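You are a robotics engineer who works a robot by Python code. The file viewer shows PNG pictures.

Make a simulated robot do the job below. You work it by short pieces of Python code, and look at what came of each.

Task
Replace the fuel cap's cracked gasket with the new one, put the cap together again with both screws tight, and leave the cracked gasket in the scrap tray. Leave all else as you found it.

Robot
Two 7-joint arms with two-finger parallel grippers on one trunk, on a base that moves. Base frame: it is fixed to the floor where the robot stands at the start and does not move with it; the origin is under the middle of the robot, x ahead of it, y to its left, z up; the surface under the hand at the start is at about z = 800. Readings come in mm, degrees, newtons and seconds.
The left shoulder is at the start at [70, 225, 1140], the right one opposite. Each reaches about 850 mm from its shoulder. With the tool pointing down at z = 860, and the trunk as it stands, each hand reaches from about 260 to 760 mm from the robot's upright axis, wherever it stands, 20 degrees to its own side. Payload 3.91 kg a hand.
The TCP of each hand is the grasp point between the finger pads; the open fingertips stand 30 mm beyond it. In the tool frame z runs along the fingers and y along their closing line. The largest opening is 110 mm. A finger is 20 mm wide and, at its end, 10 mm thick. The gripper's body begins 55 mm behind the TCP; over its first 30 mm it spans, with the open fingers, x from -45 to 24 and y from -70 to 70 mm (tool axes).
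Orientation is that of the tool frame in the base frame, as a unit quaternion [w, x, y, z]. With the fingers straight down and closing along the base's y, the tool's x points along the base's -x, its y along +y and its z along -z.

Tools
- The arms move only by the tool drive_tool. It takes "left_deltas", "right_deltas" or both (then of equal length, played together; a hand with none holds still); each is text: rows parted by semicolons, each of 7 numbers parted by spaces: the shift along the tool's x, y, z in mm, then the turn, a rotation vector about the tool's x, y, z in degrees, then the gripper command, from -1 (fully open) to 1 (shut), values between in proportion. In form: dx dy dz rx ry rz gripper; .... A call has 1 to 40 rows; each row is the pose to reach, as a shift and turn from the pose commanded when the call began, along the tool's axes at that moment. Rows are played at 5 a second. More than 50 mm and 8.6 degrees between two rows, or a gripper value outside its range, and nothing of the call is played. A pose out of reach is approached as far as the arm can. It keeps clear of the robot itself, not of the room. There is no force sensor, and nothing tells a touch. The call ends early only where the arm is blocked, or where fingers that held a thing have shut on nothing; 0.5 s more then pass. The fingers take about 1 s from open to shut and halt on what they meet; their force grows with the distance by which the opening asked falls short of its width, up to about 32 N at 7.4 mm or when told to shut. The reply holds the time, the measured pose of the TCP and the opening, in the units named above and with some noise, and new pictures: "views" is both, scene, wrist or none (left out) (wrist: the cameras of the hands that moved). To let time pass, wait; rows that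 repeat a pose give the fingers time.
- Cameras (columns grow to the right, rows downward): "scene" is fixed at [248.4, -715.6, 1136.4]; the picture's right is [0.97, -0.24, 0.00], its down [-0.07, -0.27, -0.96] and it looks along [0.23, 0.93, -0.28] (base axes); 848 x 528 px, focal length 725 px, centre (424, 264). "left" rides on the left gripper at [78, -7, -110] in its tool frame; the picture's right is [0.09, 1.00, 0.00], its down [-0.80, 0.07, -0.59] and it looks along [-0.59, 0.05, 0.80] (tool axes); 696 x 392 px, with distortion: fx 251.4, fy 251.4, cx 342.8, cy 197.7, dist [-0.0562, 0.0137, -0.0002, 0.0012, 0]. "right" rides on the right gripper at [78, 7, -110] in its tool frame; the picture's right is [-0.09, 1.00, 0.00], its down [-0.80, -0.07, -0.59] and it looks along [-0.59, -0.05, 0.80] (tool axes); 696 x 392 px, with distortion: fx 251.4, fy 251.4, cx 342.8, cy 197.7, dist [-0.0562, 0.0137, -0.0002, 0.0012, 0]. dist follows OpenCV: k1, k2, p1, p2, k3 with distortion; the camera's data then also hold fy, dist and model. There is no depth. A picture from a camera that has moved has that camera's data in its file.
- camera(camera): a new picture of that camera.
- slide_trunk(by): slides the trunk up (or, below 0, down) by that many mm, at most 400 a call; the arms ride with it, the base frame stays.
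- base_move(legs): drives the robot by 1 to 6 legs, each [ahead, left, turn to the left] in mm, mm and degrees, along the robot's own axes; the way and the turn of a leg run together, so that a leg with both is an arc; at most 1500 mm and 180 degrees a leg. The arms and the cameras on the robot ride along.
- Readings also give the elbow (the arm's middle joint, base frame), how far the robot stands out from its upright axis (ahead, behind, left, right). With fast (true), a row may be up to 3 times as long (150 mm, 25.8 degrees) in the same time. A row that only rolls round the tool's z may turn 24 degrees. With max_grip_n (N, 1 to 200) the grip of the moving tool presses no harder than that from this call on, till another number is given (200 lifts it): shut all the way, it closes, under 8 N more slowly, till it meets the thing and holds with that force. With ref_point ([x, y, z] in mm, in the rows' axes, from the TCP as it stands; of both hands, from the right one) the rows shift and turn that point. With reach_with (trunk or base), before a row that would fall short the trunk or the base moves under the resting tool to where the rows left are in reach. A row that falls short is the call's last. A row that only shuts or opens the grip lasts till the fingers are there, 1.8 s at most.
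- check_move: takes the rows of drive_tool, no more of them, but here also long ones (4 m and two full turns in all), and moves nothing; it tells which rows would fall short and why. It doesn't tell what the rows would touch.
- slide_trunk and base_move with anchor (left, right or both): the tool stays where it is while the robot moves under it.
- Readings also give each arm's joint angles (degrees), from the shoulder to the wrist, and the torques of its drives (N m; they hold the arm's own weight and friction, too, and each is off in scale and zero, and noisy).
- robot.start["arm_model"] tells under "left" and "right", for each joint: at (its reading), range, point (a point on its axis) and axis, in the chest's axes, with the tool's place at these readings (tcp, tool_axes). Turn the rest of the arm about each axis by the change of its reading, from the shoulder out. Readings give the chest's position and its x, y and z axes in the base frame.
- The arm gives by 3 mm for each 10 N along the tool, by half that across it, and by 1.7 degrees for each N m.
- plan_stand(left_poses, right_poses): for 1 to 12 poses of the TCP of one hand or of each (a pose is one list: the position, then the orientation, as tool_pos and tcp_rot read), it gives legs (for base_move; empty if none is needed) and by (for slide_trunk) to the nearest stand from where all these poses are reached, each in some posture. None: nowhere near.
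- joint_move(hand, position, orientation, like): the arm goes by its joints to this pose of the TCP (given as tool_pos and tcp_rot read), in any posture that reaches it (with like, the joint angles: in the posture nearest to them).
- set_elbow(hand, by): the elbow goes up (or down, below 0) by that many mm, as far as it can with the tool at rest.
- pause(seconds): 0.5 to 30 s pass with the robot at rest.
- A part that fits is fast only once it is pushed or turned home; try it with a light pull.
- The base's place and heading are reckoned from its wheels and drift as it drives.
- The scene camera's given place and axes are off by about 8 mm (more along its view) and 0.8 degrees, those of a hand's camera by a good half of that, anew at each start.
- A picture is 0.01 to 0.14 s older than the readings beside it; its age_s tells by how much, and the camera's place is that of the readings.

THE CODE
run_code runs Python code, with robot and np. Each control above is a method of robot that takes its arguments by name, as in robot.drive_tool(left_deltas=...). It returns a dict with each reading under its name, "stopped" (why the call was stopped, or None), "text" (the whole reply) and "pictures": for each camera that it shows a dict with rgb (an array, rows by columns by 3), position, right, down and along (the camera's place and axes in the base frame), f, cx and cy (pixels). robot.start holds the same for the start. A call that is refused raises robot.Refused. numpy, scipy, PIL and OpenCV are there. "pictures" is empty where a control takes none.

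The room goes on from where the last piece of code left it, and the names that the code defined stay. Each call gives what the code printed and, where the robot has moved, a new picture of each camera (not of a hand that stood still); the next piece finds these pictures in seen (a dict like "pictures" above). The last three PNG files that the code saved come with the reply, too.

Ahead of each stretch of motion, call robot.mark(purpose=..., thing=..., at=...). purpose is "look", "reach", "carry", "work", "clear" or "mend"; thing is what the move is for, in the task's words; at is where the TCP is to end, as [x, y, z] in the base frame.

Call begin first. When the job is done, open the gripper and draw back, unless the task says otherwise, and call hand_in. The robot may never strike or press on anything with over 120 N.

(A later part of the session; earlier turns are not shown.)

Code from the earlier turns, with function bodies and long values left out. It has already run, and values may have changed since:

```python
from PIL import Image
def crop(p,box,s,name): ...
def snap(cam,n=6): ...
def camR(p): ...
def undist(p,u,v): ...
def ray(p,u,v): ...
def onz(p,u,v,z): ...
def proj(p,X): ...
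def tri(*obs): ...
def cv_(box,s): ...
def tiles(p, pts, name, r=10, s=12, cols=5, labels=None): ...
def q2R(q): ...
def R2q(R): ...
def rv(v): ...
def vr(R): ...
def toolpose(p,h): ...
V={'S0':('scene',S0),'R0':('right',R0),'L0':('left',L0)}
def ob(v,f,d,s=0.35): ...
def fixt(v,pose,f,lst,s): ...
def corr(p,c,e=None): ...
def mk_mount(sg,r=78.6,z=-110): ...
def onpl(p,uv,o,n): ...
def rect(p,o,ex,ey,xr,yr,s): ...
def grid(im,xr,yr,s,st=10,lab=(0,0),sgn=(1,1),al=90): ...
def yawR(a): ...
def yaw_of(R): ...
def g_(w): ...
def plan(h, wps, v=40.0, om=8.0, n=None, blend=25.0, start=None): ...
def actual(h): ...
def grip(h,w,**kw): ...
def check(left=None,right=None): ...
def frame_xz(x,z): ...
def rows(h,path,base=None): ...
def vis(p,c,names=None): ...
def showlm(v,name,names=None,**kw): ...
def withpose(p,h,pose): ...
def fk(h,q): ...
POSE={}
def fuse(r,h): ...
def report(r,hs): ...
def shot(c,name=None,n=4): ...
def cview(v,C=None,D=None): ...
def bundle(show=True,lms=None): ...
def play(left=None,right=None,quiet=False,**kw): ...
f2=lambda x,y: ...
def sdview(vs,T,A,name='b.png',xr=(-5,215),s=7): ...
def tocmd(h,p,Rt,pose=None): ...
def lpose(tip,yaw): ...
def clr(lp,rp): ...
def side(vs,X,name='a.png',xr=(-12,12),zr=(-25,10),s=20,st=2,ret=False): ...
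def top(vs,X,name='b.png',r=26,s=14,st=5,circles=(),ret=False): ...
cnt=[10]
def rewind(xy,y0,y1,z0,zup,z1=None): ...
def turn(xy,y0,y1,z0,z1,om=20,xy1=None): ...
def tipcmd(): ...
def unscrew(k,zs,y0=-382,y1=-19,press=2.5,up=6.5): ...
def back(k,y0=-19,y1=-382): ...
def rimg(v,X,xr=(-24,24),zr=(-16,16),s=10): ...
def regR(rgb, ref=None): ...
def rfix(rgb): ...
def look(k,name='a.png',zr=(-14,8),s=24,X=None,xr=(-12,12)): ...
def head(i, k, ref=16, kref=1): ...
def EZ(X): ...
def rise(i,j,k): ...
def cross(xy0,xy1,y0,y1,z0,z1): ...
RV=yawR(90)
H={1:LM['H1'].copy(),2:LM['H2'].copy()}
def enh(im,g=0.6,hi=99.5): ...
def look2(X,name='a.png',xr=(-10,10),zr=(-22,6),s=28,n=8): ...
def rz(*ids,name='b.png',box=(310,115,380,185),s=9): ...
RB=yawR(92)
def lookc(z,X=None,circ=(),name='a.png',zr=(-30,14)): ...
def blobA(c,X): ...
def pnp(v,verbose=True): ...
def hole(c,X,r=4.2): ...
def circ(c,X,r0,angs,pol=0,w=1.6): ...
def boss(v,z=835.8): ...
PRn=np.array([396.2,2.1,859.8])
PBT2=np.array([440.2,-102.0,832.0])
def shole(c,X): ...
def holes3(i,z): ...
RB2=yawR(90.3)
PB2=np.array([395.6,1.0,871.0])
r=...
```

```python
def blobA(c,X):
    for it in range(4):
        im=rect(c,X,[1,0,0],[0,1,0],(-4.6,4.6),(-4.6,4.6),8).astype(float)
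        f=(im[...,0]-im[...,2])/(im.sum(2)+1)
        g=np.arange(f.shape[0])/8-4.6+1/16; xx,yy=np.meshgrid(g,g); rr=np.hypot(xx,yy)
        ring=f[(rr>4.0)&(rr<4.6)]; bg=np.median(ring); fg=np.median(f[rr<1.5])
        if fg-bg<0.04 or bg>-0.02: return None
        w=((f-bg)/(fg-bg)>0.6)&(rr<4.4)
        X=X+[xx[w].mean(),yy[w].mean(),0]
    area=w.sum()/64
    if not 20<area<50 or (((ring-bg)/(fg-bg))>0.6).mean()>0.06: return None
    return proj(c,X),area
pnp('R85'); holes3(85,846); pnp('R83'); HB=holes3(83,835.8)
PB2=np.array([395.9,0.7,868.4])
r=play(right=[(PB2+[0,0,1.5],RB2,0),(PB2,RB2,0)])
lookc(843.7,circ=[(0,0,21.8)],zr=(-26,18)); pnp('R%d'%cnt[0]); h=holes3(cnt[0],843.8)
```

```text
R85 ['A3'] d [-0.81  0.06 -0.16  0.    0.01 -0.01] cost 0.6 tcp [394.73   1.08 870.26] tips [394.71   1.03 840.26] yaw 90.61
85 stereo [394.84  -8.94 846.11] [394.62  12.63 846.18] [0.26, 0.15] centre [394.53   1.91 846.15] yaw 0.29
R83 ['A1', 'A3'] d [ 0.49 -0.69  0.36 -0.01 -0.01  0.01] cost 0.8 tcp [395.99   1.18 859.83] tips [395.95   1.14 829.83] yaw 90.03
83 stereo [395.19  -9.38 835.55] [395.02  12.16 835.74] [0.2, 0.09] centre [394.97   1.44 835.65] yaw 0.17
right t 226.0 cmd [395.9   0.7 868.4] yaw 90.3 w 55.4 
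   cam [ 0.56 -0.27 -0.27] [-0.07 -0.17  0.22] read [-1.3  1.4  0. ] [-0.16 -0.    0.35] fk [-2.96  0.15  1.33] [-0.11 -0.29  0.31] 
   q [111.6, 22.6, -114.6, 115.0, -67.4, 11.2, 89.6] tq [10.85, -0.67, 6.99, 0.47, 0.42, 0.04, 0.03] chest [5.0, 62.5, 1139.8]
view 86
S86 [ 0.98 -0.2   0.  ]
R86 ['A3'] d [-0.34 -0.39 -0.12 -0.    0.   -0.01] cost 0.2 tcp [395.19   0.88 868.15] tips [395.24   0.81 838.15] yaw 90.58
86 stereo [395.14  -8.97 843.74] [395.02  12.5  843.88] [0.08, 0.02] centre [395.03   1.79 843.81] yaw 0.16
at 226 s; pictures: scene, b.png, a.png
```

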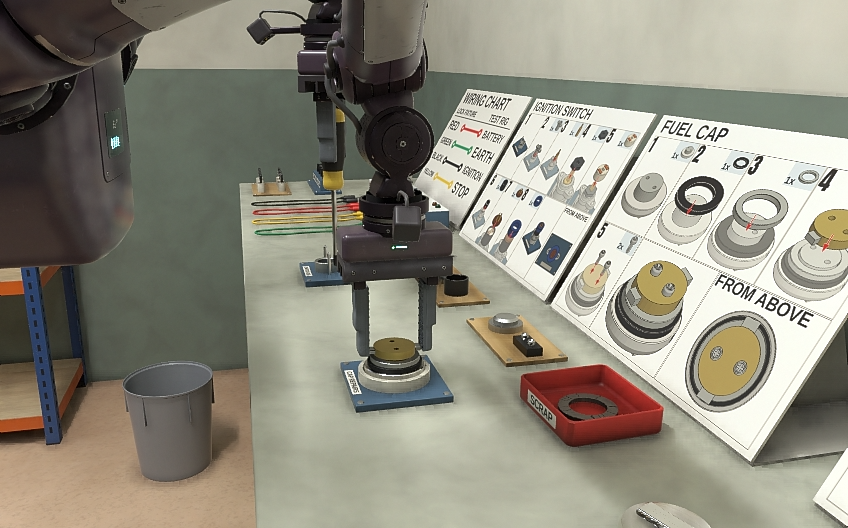

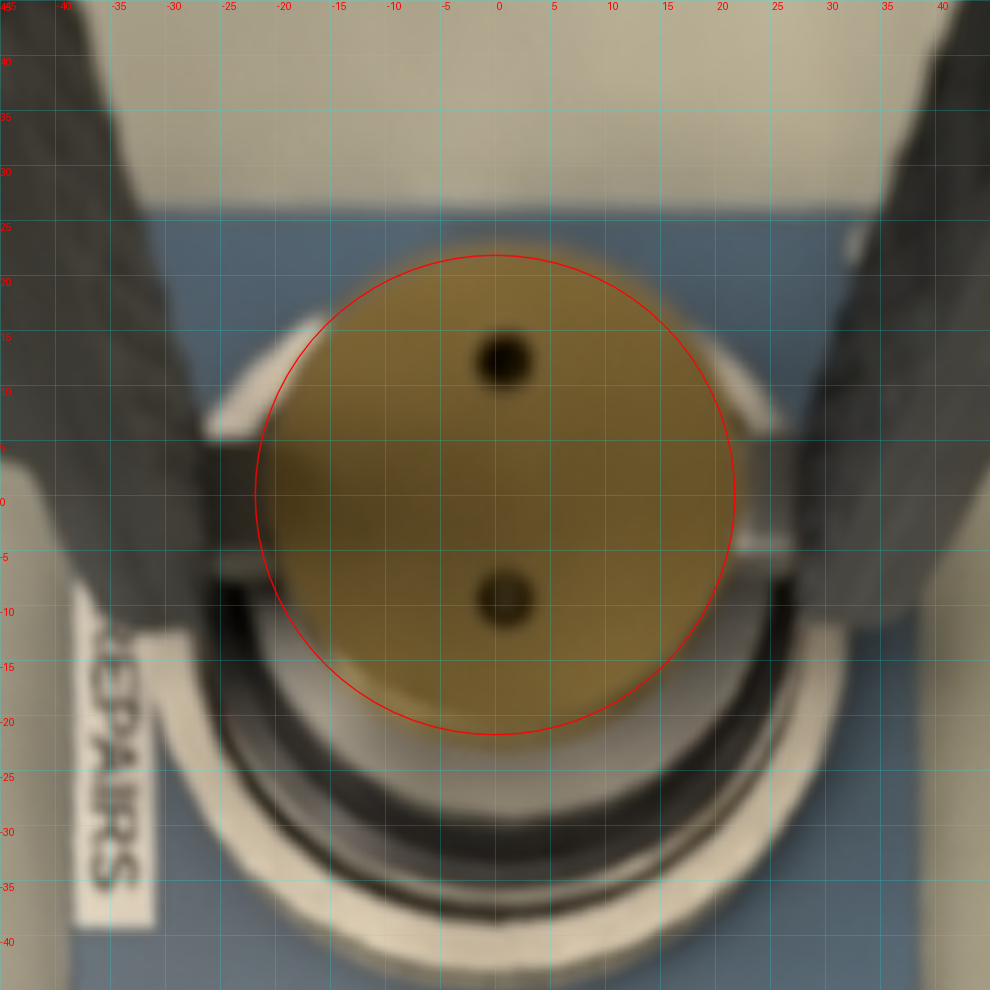

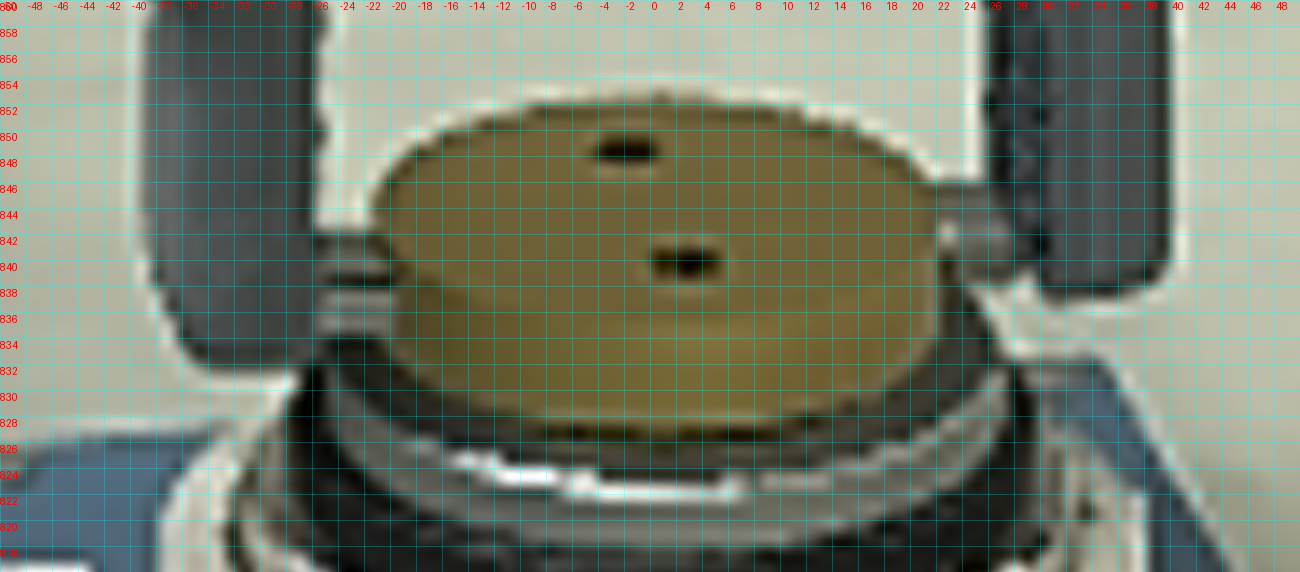

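```python
PB3=PB2+[0,-0.1,-0.9]
r=play(right=[(PB3,RB2,0)],quiet=True)
robot.mark(purpose='clear',thing='brass plate of the fuel cap',at=(PB3+[0,0,24]).tolist())
r=grip('right',66)
lookc(843.7,circ=[(0,0,21.8)],zr=(-26,18)); pnp('R%d'%cnt[0]); HP=holes3(cnt[0],843.8); VP=cnt[0]
```

```text
right t 227.7 cmd [395.9   0.6 867.5] yaw 90.3 w 66.4 
   cam [-0.52 -1.25 -1.33] [-0.08  0.13 -0.21] read [-0.2 -0.5 -1.3] [-0.16  0.16 -0.14] fk [-4.68 -1.7  -0.29] [-0.11 -0.09 -0.21] 
   q [111.2, 22.7, -114.8, 114.8, -67.3, 11.0, 89.8] tq [12.13, -1.08, 7.48, -0.22, 0.09, 0.07, -0.09] chest [3.1, 61.6, 1140.1]
view 87
S87 [ 0.98 -0.2   0.  ]
R87 ['A1', 'A3'] d [ 0.22  0.12  0.37 -0.   -0.    0.01] cost 0.3 tcp [395.76  -0.16 866.56] tips [395.69  -0.23 836.56] yaw 90.14
87 stereo [395.25  -8.84 843.59] [395.43  12.75 843.69] [0.17, 0.19] centre [395.16   2.02 843.64] yaw -0.44
at 228 s; pictures: scene, right, b.png, a.png
```

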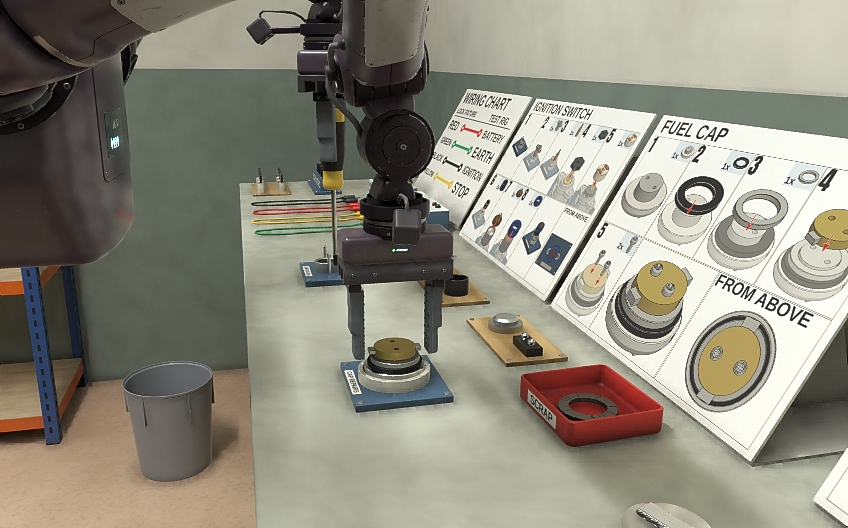

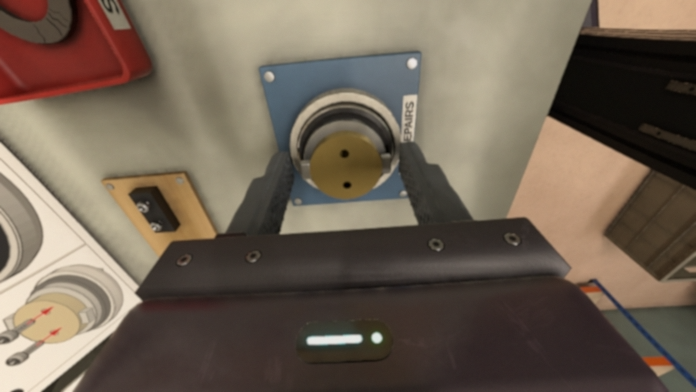

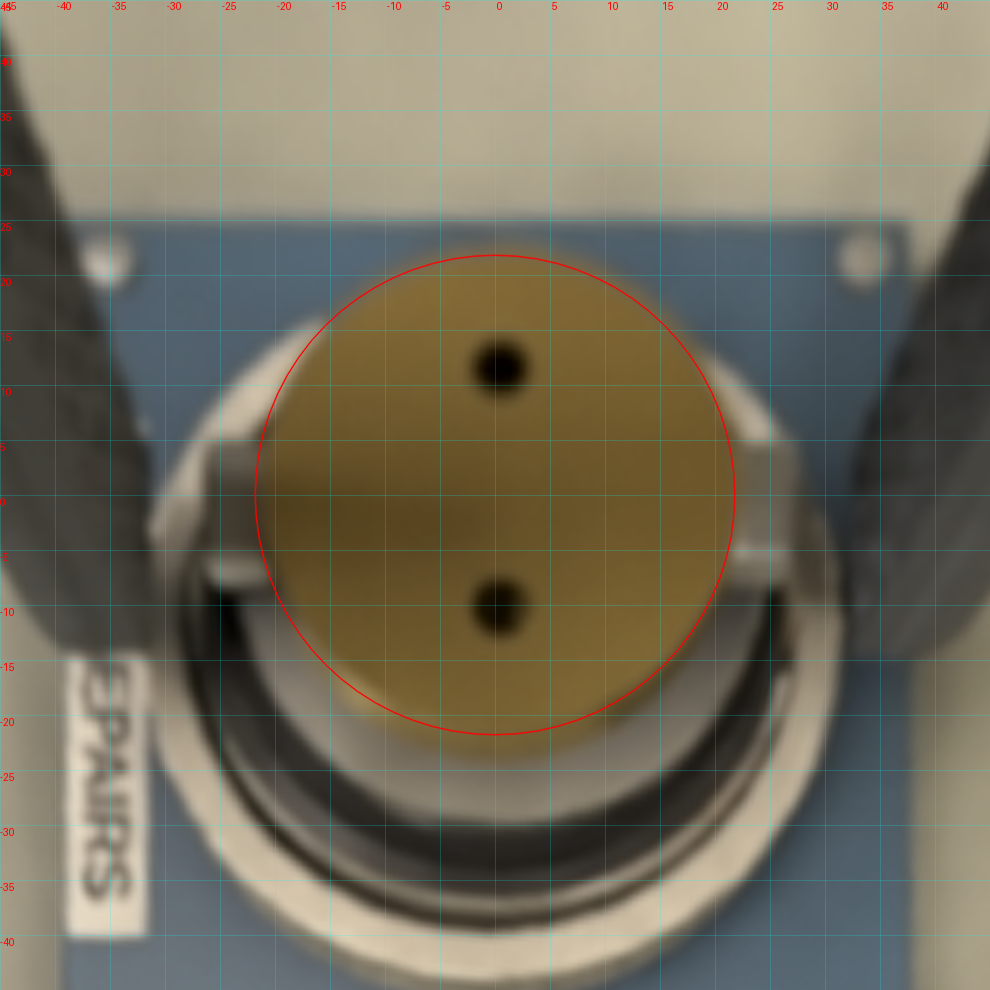

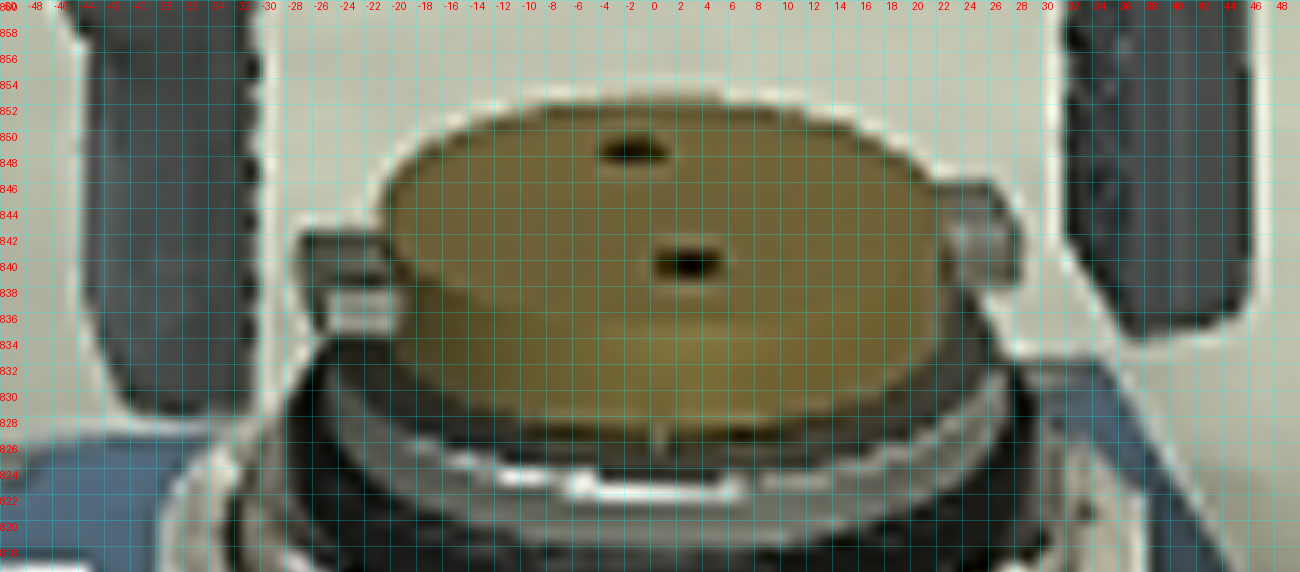

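```python
PK=np.array([564.8,35.2,846.4])
robot.mark(purpose='reach',thing='first screw',at=PK.tolist())
r=play(right=plan('right',[(PB3+[0,0,26],RB2,66),(PK+[-4,-1,34],RV,19),(PK+[0,0,12],RV,19)],v=28,blend=12)+[(PK+[0,0,d],RV,19) for d in (6,2,0)])
look2([*H[1][:2],814],xr=(-14,14),zr=(-18,6),s=20); rz(47,cnt[0])
```

```text
right t 230.8 cmd [564.8  35.2 846.4] yaw 90.0 w 18.2 
   cam [-0.9   0.7   0.28] [-0.32 -0.14  0.16] read [-1.2 -1.   0.5] [-0.16 -0.16  0.16] fk [-4.4   0.15  2.85] [-0.24 -0.36  0.28] 
   q [104.5, 2.9, -122.0, 67.8, -65.9, 24.5, 65.7] tq [16.92, 0.72, 6.47, -1.38, 0.09, 0.0, 0.0] chest [4.8, 63.0, 1139.5]
view 88
at 231 s; pictures: scene, right, a.png, b.png
```

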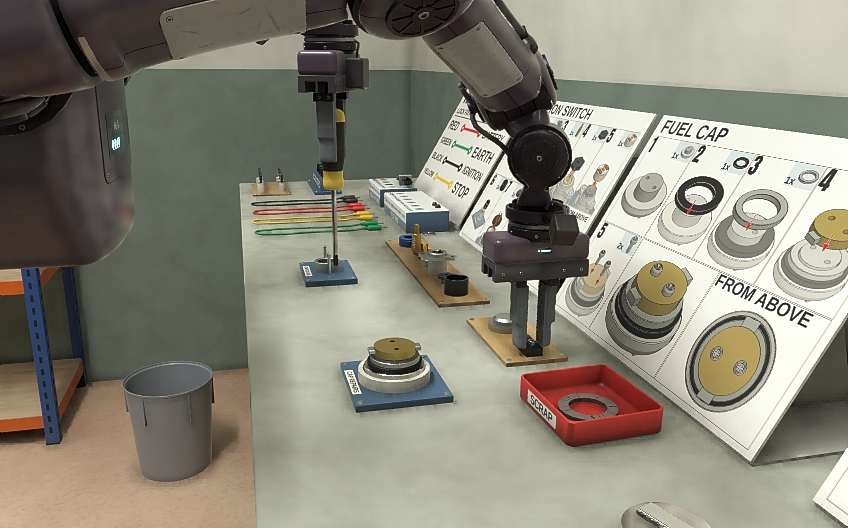

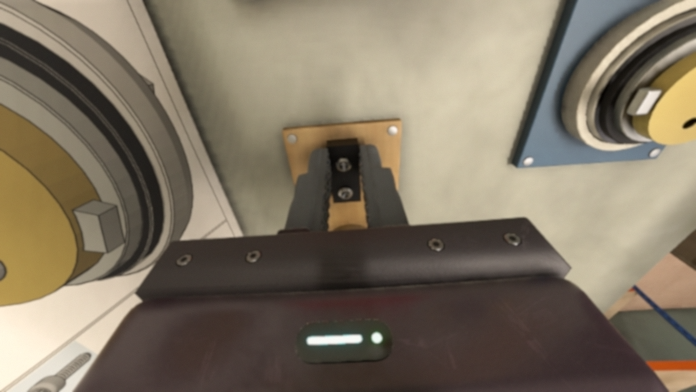

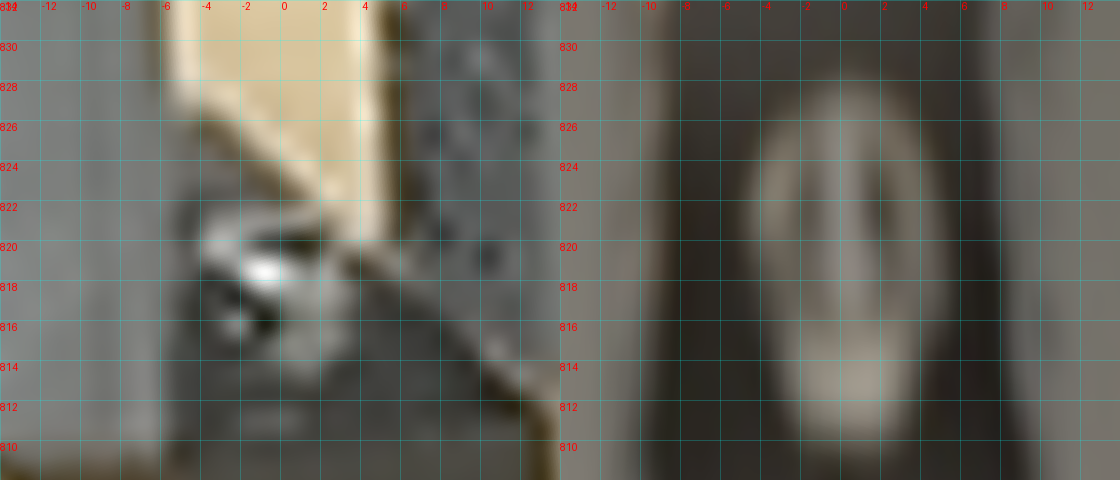

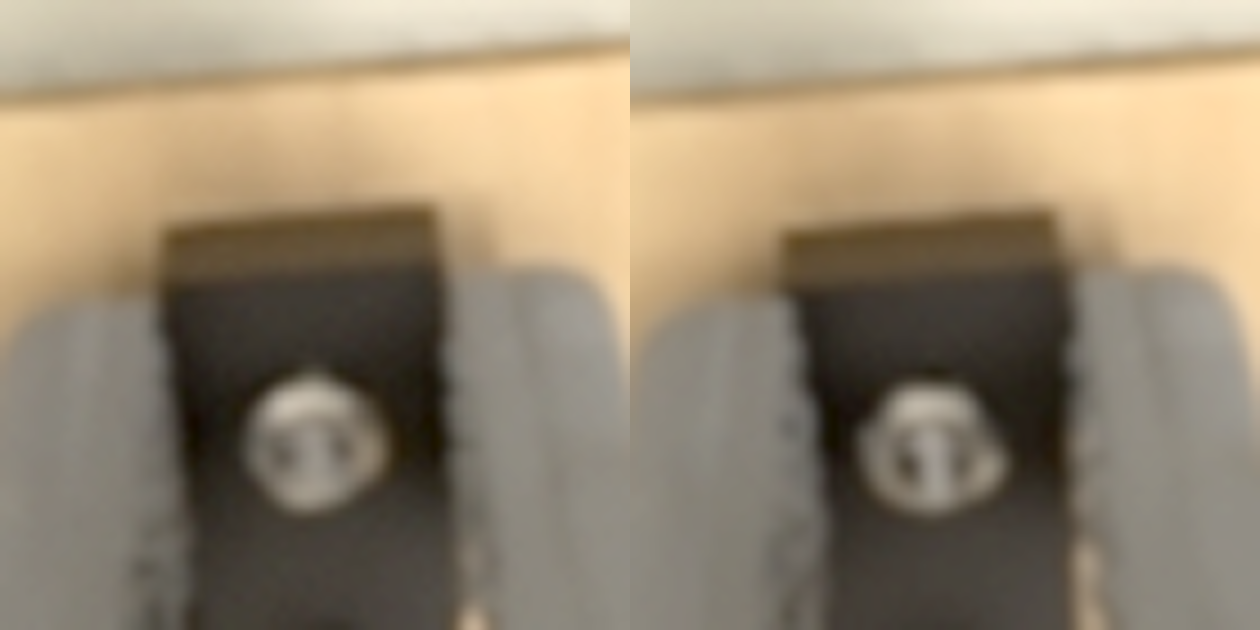

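```python
PK=PK+[0.7,0.4,-0.5]
r=play(right=[(PK,RV,14),(PK,RV,0)],max_grip_n=15)
PI1=np.array([395.8,-9.9,888.0])
if 6<r['right_width']<10:
    robot.mark(purpose='carry',thing='first screw',at=[395.5,-9.5,877])
    r=play(right=plan('right',[(PK+[0,0,16],RV,0)],v=6),quiet=True); assert r['right_width']>6
    r=play(right=plan('right',[(PK+[-20,-5,52],RV,0),(PI1+[3,1,14],RV,0),(PI1+[0,0,5],RV,0)],v=28,blend=10)+[(PI1+[0,0,d],RV,0) for d in (2,0)])
def look3(k,zr=(-22,6)):
    cnt[0]+=1; i=cnt[0]; shot('right','R%d'%i,8); shot('scene','S%d'%i,8); pnp('R%d'%i)
    X=[*HP[k-1][:2],844]
    Image.fromarray(np.hstack([side([dict(cview(v),rgb=enh(V[v][1]['rgb']))],X,xr=(-10,10),zr=zr,s=28,ret=True) for v in ('S%d'%i,'R%d'%i)])).save('a.png')
look3(1); rz(56,cnt[0])
Image.fromarray(side(['S%d'%VP,'R%d'%VP],[*HP[0][:2],844],xr=(-10,10),zr=(-8,8),s=28,ret=True)).save('c.png')
```

```text
right t 232.6 cmd [565.5  35.6 845.9] yaw 90.0 w 8.2 
   cam [-1.19 -1.47 -1.38] [-0.21  0.01  0.24] read [-1.9 -1.1  0.5] [-0.08 -0.08  0.32] fk [-5.26 -0.46  2.19] [-0.17 -0.18  0.21] 
   q [104.3, 2.9, -122.0, 67.6, -65.9, 24.6, 65.6] tq [16.27, 0.11, 6.19, -1.53, 0.13, -0.09, 0.0] chest [4.7, 63.0, 1139.5]
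right t 236.6 cmd [395.8  -9.9 888. ] yaw 90.0 w 8.2 
   cam [ 1.35  0.07 -0.41] [-0.08 -0.02  0.24] read [-1.3 -1.9 -0.9] [-0.08 -0.08  0.16] fk [-3.24 -0.84  0.99] [-0.11 -0.35  0.11] 
   q [113.9, 25.5, -113.3, 116.8, -69.3, 13.3, 89.1] tq [12.42, -0.95, 7.43, -0.19, 0.15, 0.1, -0.02] chest [4.4, 62.5, 1139.4]
R89 ['A1', 'A3'] d [-0.84  0.04  0.21 -0.    0.01  0.  ] cost 0.7 tcp [394.98 -10.77 887.56] tips [395.   -10.82 857.56] yaw 90.20
at 237 s; pictures: scene, right, a.png, b.png, c.png
```

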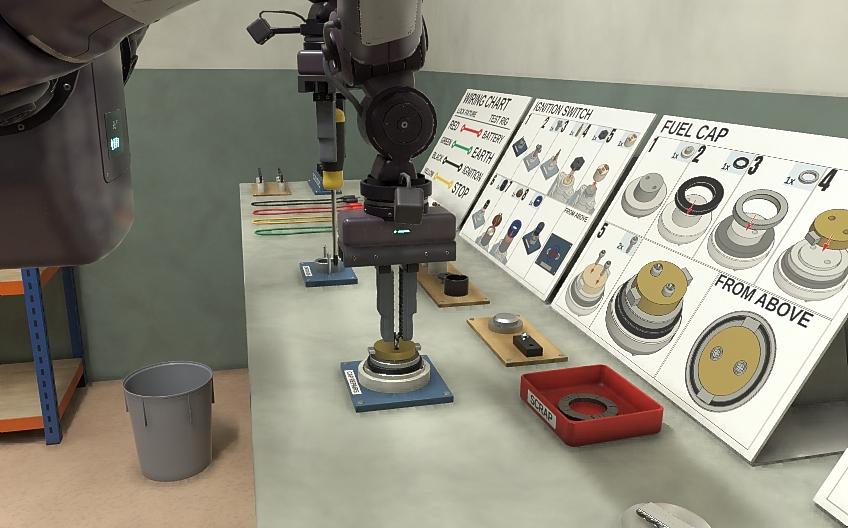

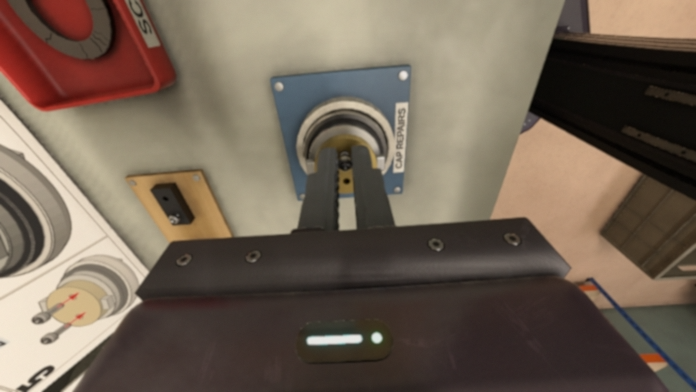

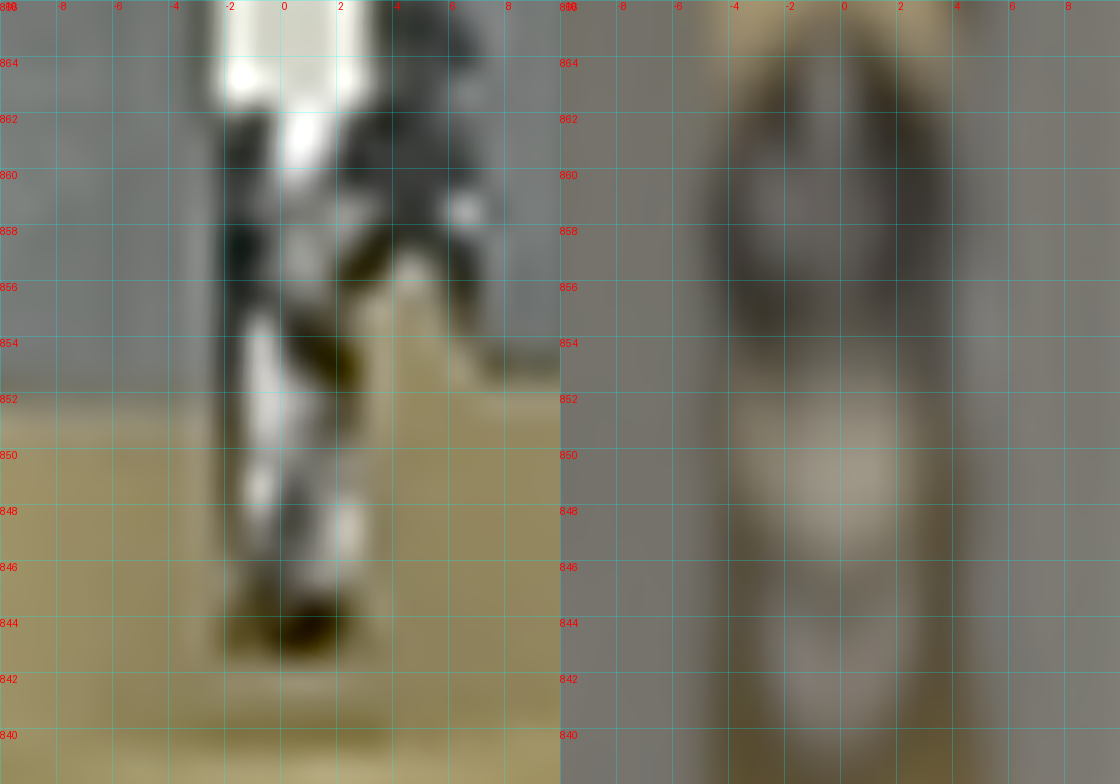

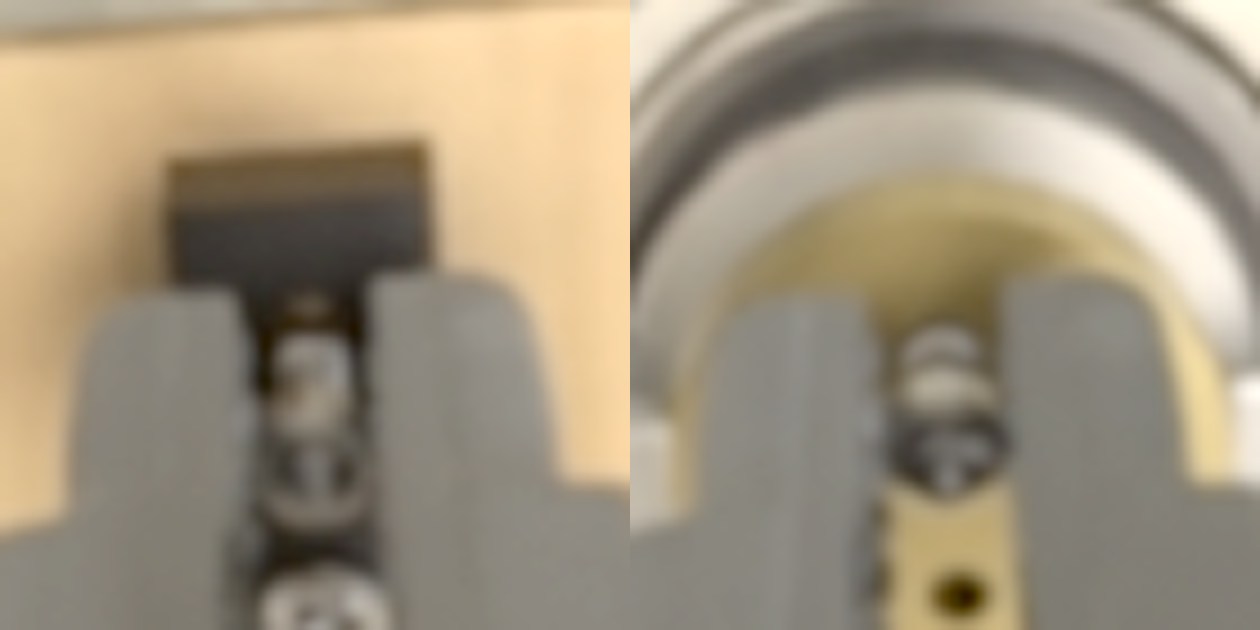

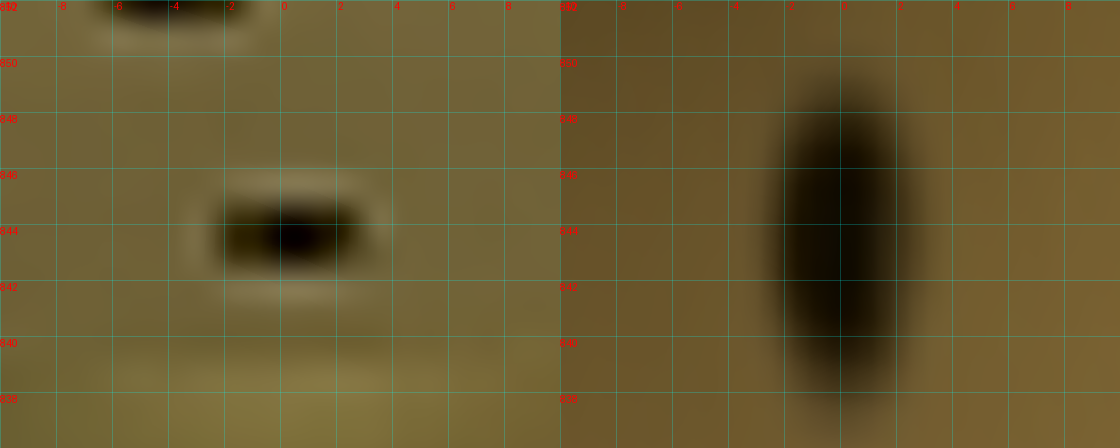

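```python
PI1=np.array([395.8,-8.7,886.3])
r=play(right=[(PI1+[0,-.3,1],RV,0),(PI1,RV,0)])
look3(1); rz(cnt[0]-1,cnt[0])
```

```text
right t 237.3 cmd [395.8  -8.7 886.3] yaw 90.0 w 8.2 
   cam [-1.08 -1.3  -2.32] [-0.17 -0.04  0.15] read [-2.1 -2.6 -0.2] [-0.08 -0.08  0.16] fk [-4.54 -1.75  0.3 ] [-0.16 -0.27  0.18] 
   q [113.6, 25.4, -113.4, 116.9, -69.2, 13.0, 89.2] tq [12.01, -0.15, 7.59, -0.25, 0.17, -0.01, -0.08] chest [4.4, 62.6, 1139.4]
R90 ['A1', 'A3'] d [-0.19  0.11  0.56 -0.   -0.    0.03] cost 0.7 tcp [394.02 -10.55 885.6 ] tips [394.05 -10.61 855.6 ] yaw 90.18
at 237 s; pictures: scene, a.png, b.png
```

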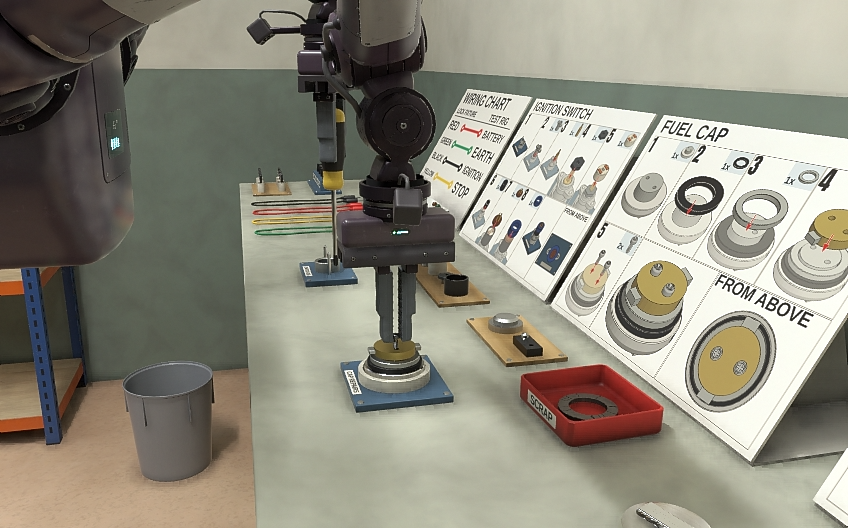

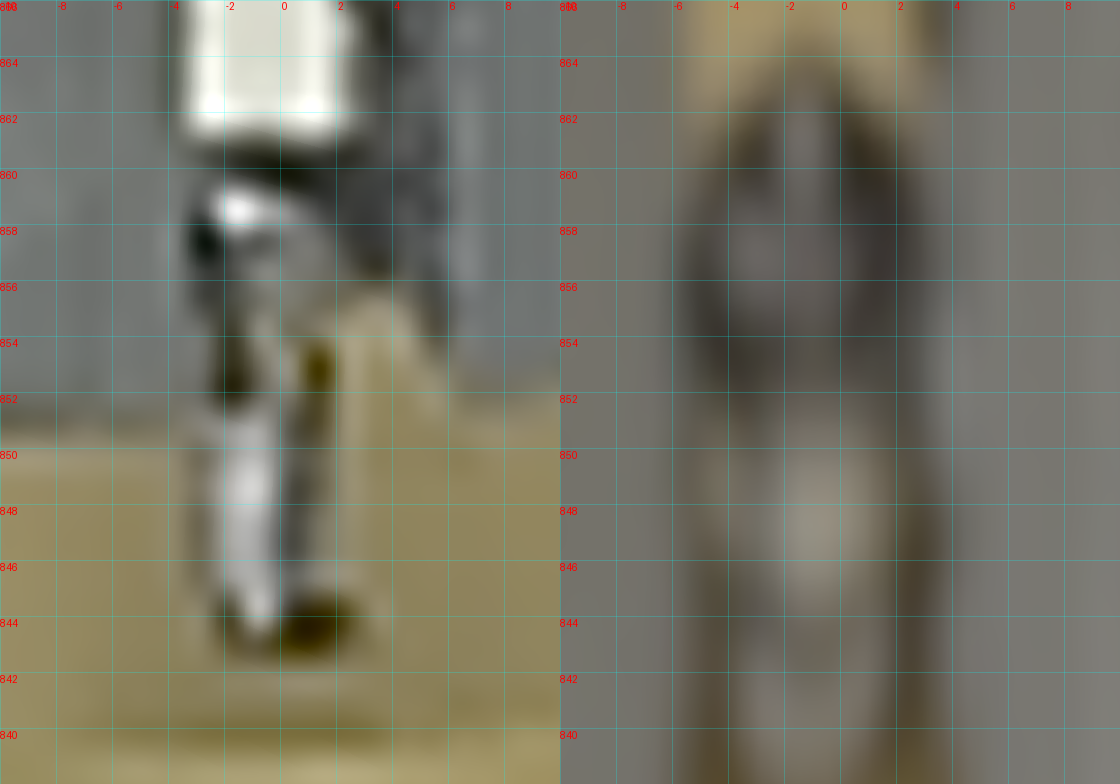

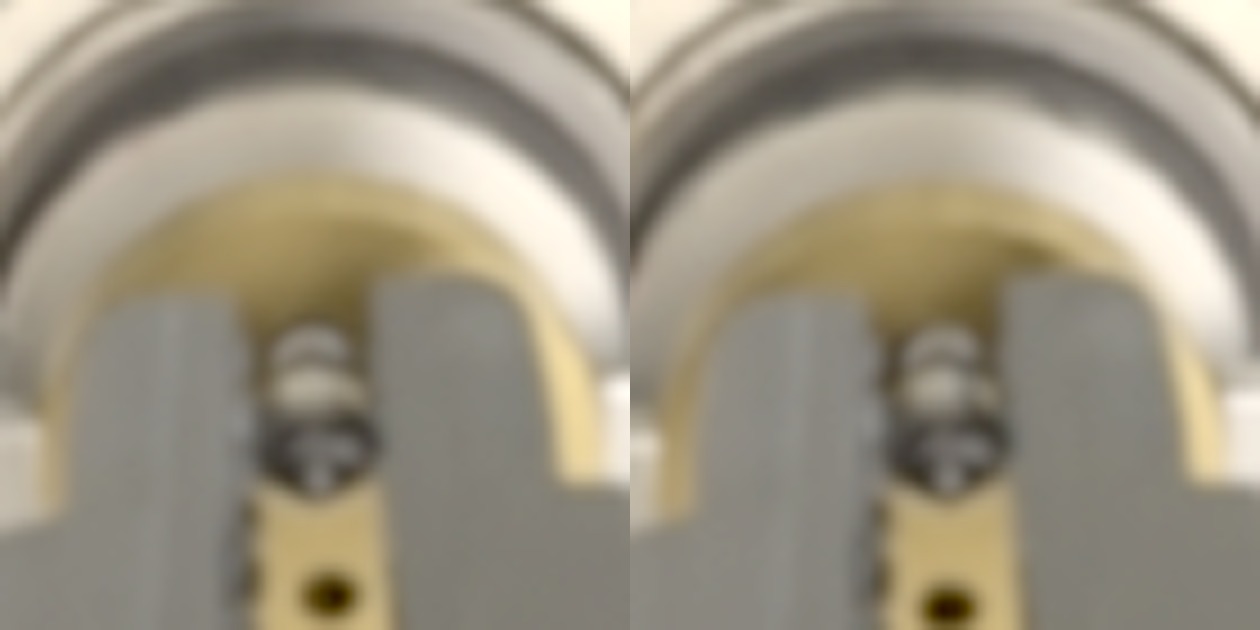

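```python
PI1=PI1+[0.9,1.0,0.2]
r=play(right=[(PI1,RV,0)])
look3(1,zr=(-20,8)); rz(cnt[0]-1,cnt[0])
```

```text
right t 237.9 cmd [396.7  -7.7 886.5] yaw 90.0 w 8.2 
   cam [-2.23 -1.85 -1.49] [-0.14 -0.    0.13] read [-2.3 -1.1  0. ] [-0.08 -0.08  0.16] fk [-4.57 -1.51  0.76] [-0.09 -0.22  0.23] 
   q [113.6, 25.2, -113.3, 116.6, -69.2, 13.2, 89.1] tq [12.55, -0.97, 7.89, -0.4, 0.03, 0.11, 0.03] chest [4.4, 62.5, 1139.4]
R91 ['A1', 'A3'] d [ 0.6  -0.54  0.46 -0.01 -0.02  0.04] cost 1.3 tcp [395.04  -9.72 886.22] tips [395.07  -9.78 856.22] yaw 90.19
at 238 s; pictures: scene, a.png, b.png
```

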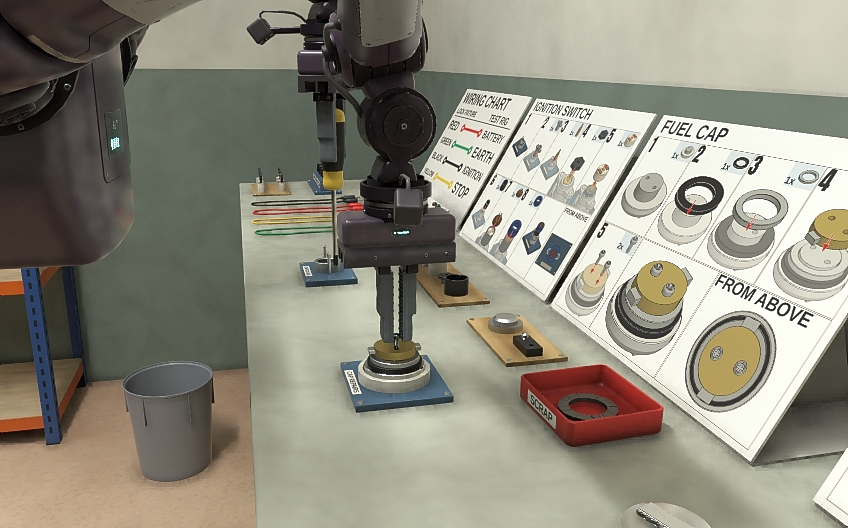

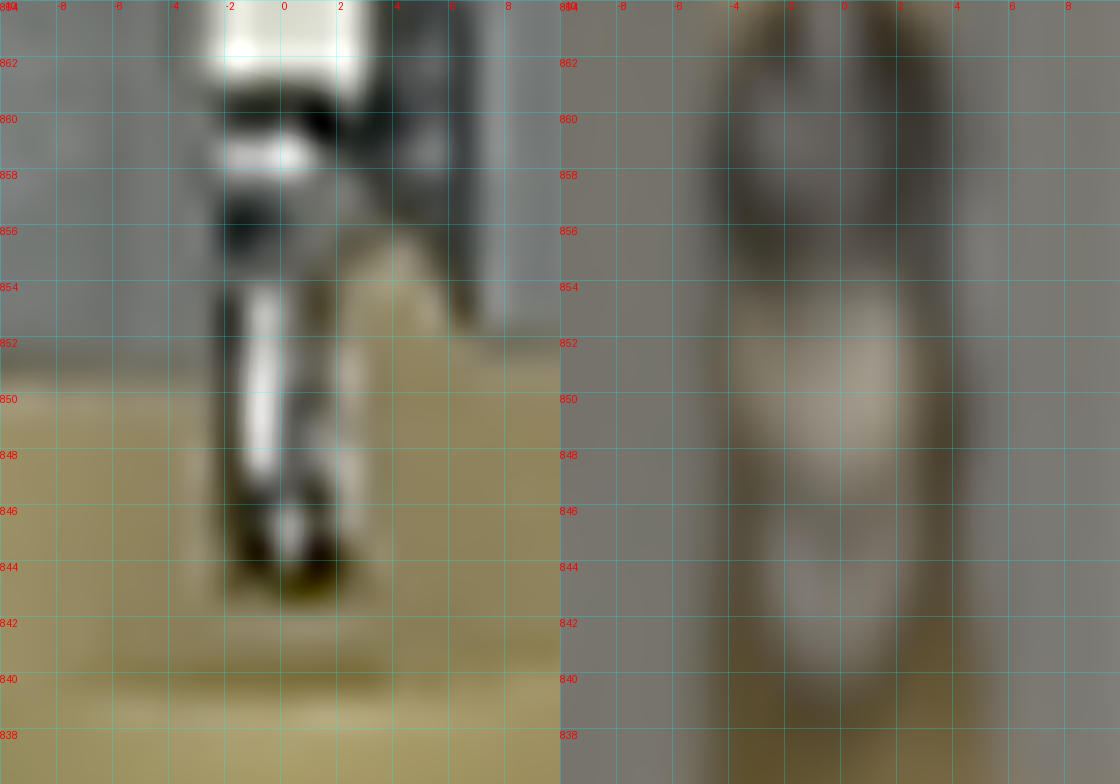

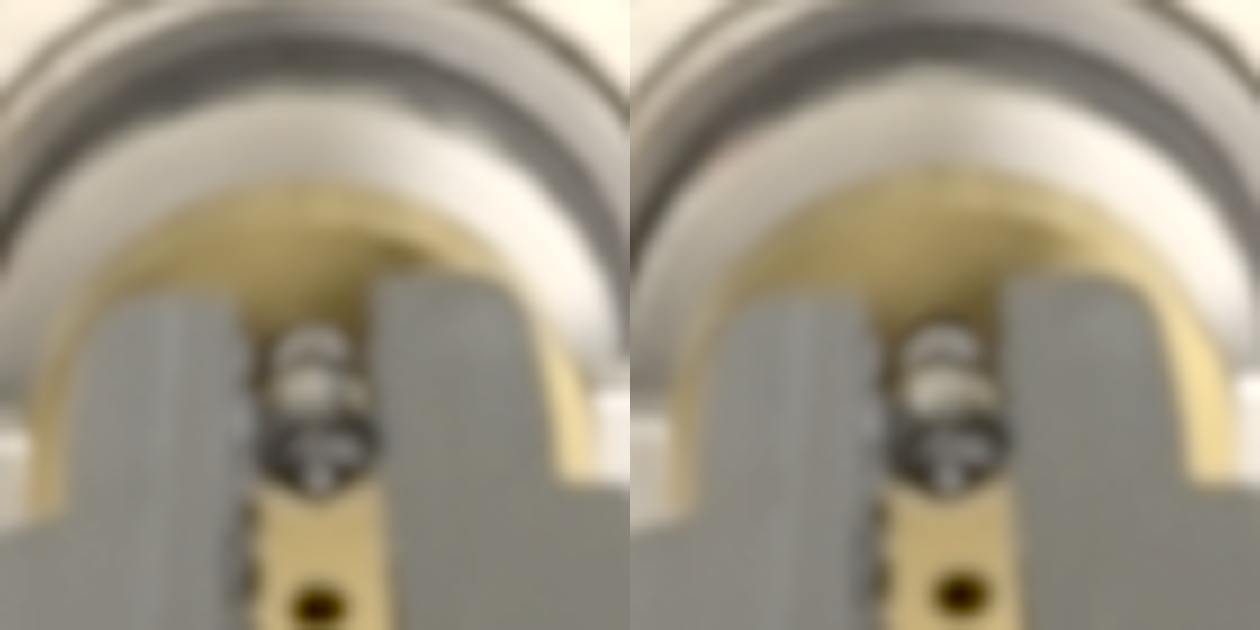

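```python
PI1=PI1+[0,0.1,-4.2]
r=play(right=[(PI1+[0,0,d],RV,0) for d in (3,1.4,0)])
look3(1,zr=(-20,8)); rz(cnt[0]-1,cnt[0])
for i in (VP,cnt[0]-1,cnt[0]): print(hole(cview('R%d'%i),[*HP[1][:2],843.65],r=3.6))
```

```text
right t 238.7 cmd [396.7  -7.6 882.3] yaw 90.0 w 8.2 
   cam [-0.08 -0.47 -1.67] [-0.2   0.02  0.14] read [-0.4 -0.5  0.2] [-0.08 -0.08  0.16] fk [-3.41 -0.35  0.9 ] [-0.12 -0.22  0.21] 
   q [113.0, 24.8, -113.5, 116.1, -69.0, 12.7, 89.0] tq [12.07, -1.57, 7.5, -0.57, 0.26, -0.09, 0.0] chest [4.5, 62.5, 1139.4]
R92 ['A1', 'A3'] d [-0.3  -0.23  0.89 -0.01 -0.    0.03] cost 1.5 tcp [396.15  -8.31 882.45] tips [396.17  -8.39 852.45] yaw 90.19
[395.25  12.86 843.65]
[395.09  12.86 843.65]
[394.78  13.62 843.65]
at 239 s; pictures: scene, right, a.png, b.png
```

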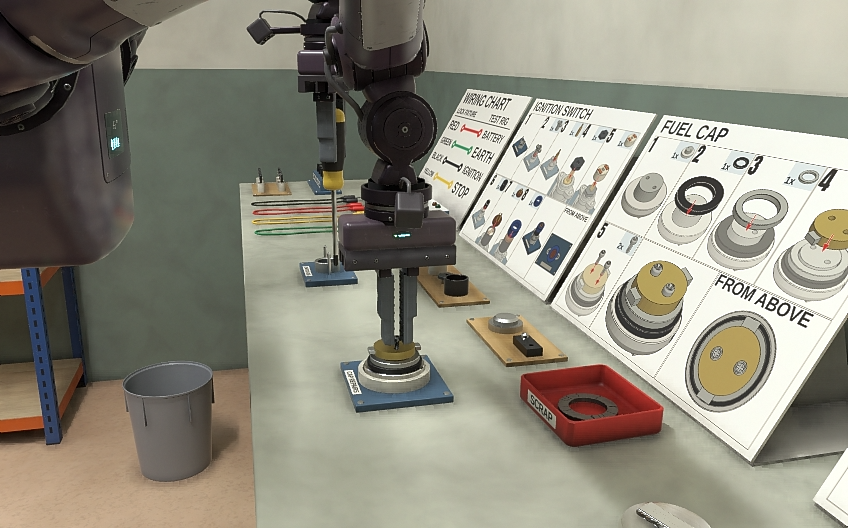

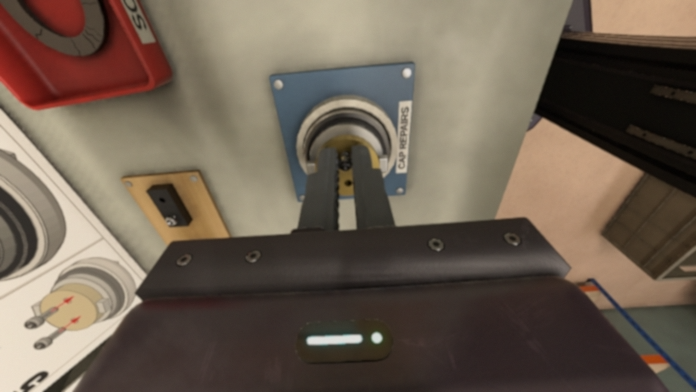

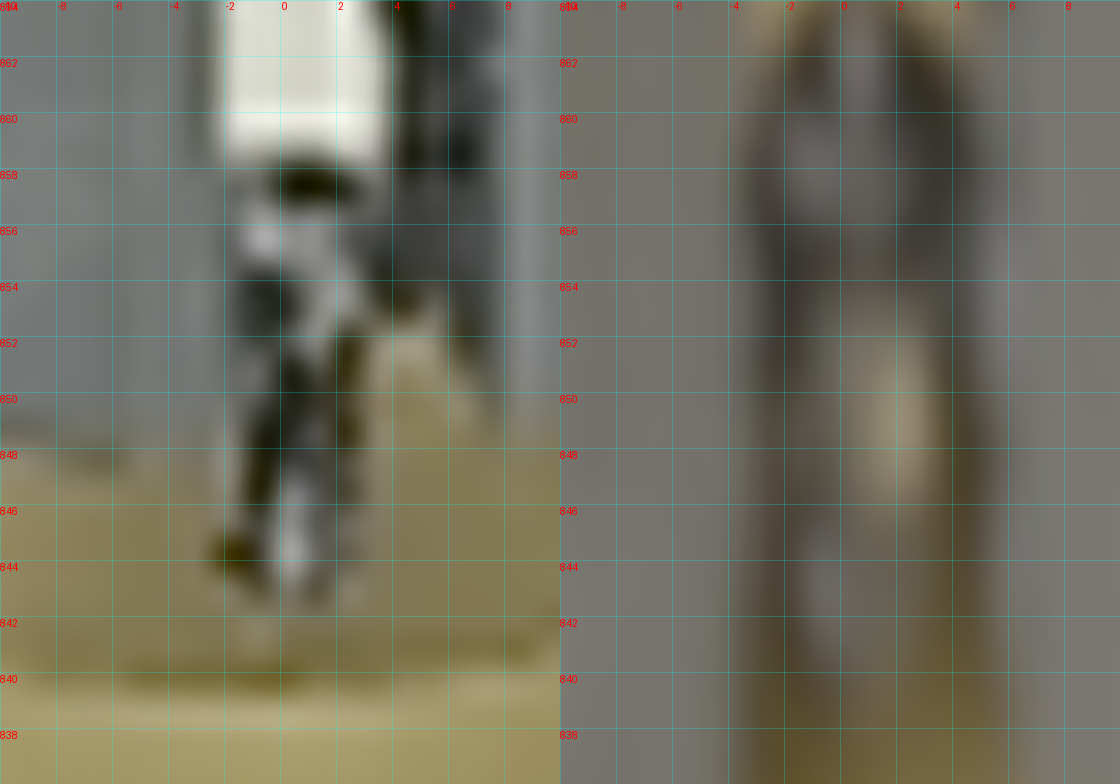

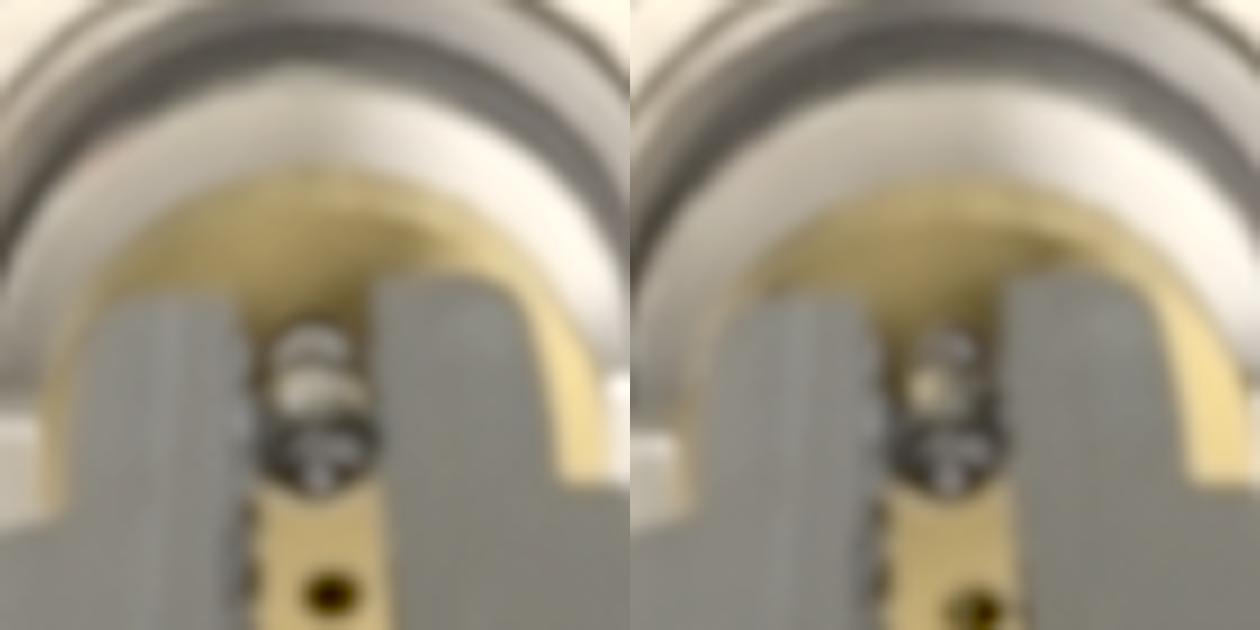

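```python
PI0=PI1.copy(); PI1=PI1+[-0.8,-1.5,-2.5]
r=play(right=[(PI0+(PI1-PI0)*f,RV,0) for f in (.5,1)])
look3(1,zr=(-20,8)); rz(cnt[0]-1,cnt[0])
def plate(i,z=843.65,show=True):
    c=cview('R%d'%i); cS=cview('S%d'%i)
    # side edges of the plate in the scene picture, far hole in the hand picture
    X=np.array([395.0,1.6,z]); e=np.cross(X-cS['position'],[0,0,1]); e/=np.linalg.norm(e)
    print(i,'far hole',hole(c,[*HP[1][:2],z],r=3.6),'near rim',circ(c,[395,1.6,835.8],21.8,np.arange(235,306,3),0,w=1.5))
for i in (59,VP,cnt[0]-2,cnt[0]-1,cnt[0]): plate(i)
Image.fromarray(np.vstack([side([v],[394.5,1,830],xr=(-36,36),zr=(-26,10),s=13,ret=True) for v in ('S%d'%VP,'S%d'%cnt[0])])).save('c.png')
```

```text
right t 239.4 cmd [395.9  -9.1 879.8] yaw 90.0 w 8.3 
   cam [-0.22 -1.17 -0.81] [-0.15  0.03  0.15] read [-1.  -1.5 -0.6] [-0.08 -0.08  0.16] fk [-4.75 -0.45  0.05] [-0.18 -0.15  0.33] 
   q [112.7, 25.0, -113.8, 116.5, -68.8, 12.2, 89.0] tq [12.09, -0.23, 7.24, -0.13, 0.17, -0.09, -0.06] chest [4.4, 62.5, 1139.4]
R93 ['A1', 'A3'] d [-0.58  0.69  0.34  0.01 -0.    0.06] cost 1.8 tcp [394.71  -9.74 879.44] tips [394.73  -9.8  849.44] yaw 90.22
59 far hole [394.46  12.55 843.65] near rim [394.85   0.51  20.79   0.05]
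87 far hole [395.25  12.86 843.65] near rim [395.26   0.86  20.85   0.04]
91 far hole [395.09  12.86 843.65] near rim [395.08   1.51  21.43   0.09]
92 far hole [394.78  13.62 843.65] near rim [395.15   1.2   20.55   0.07]
93 far hole [395.29  13.53 843.65] near rim [395.35   1.29  20.7    0.07]
at 239 s; pictures: scene, a.png, b.png, c.png
```

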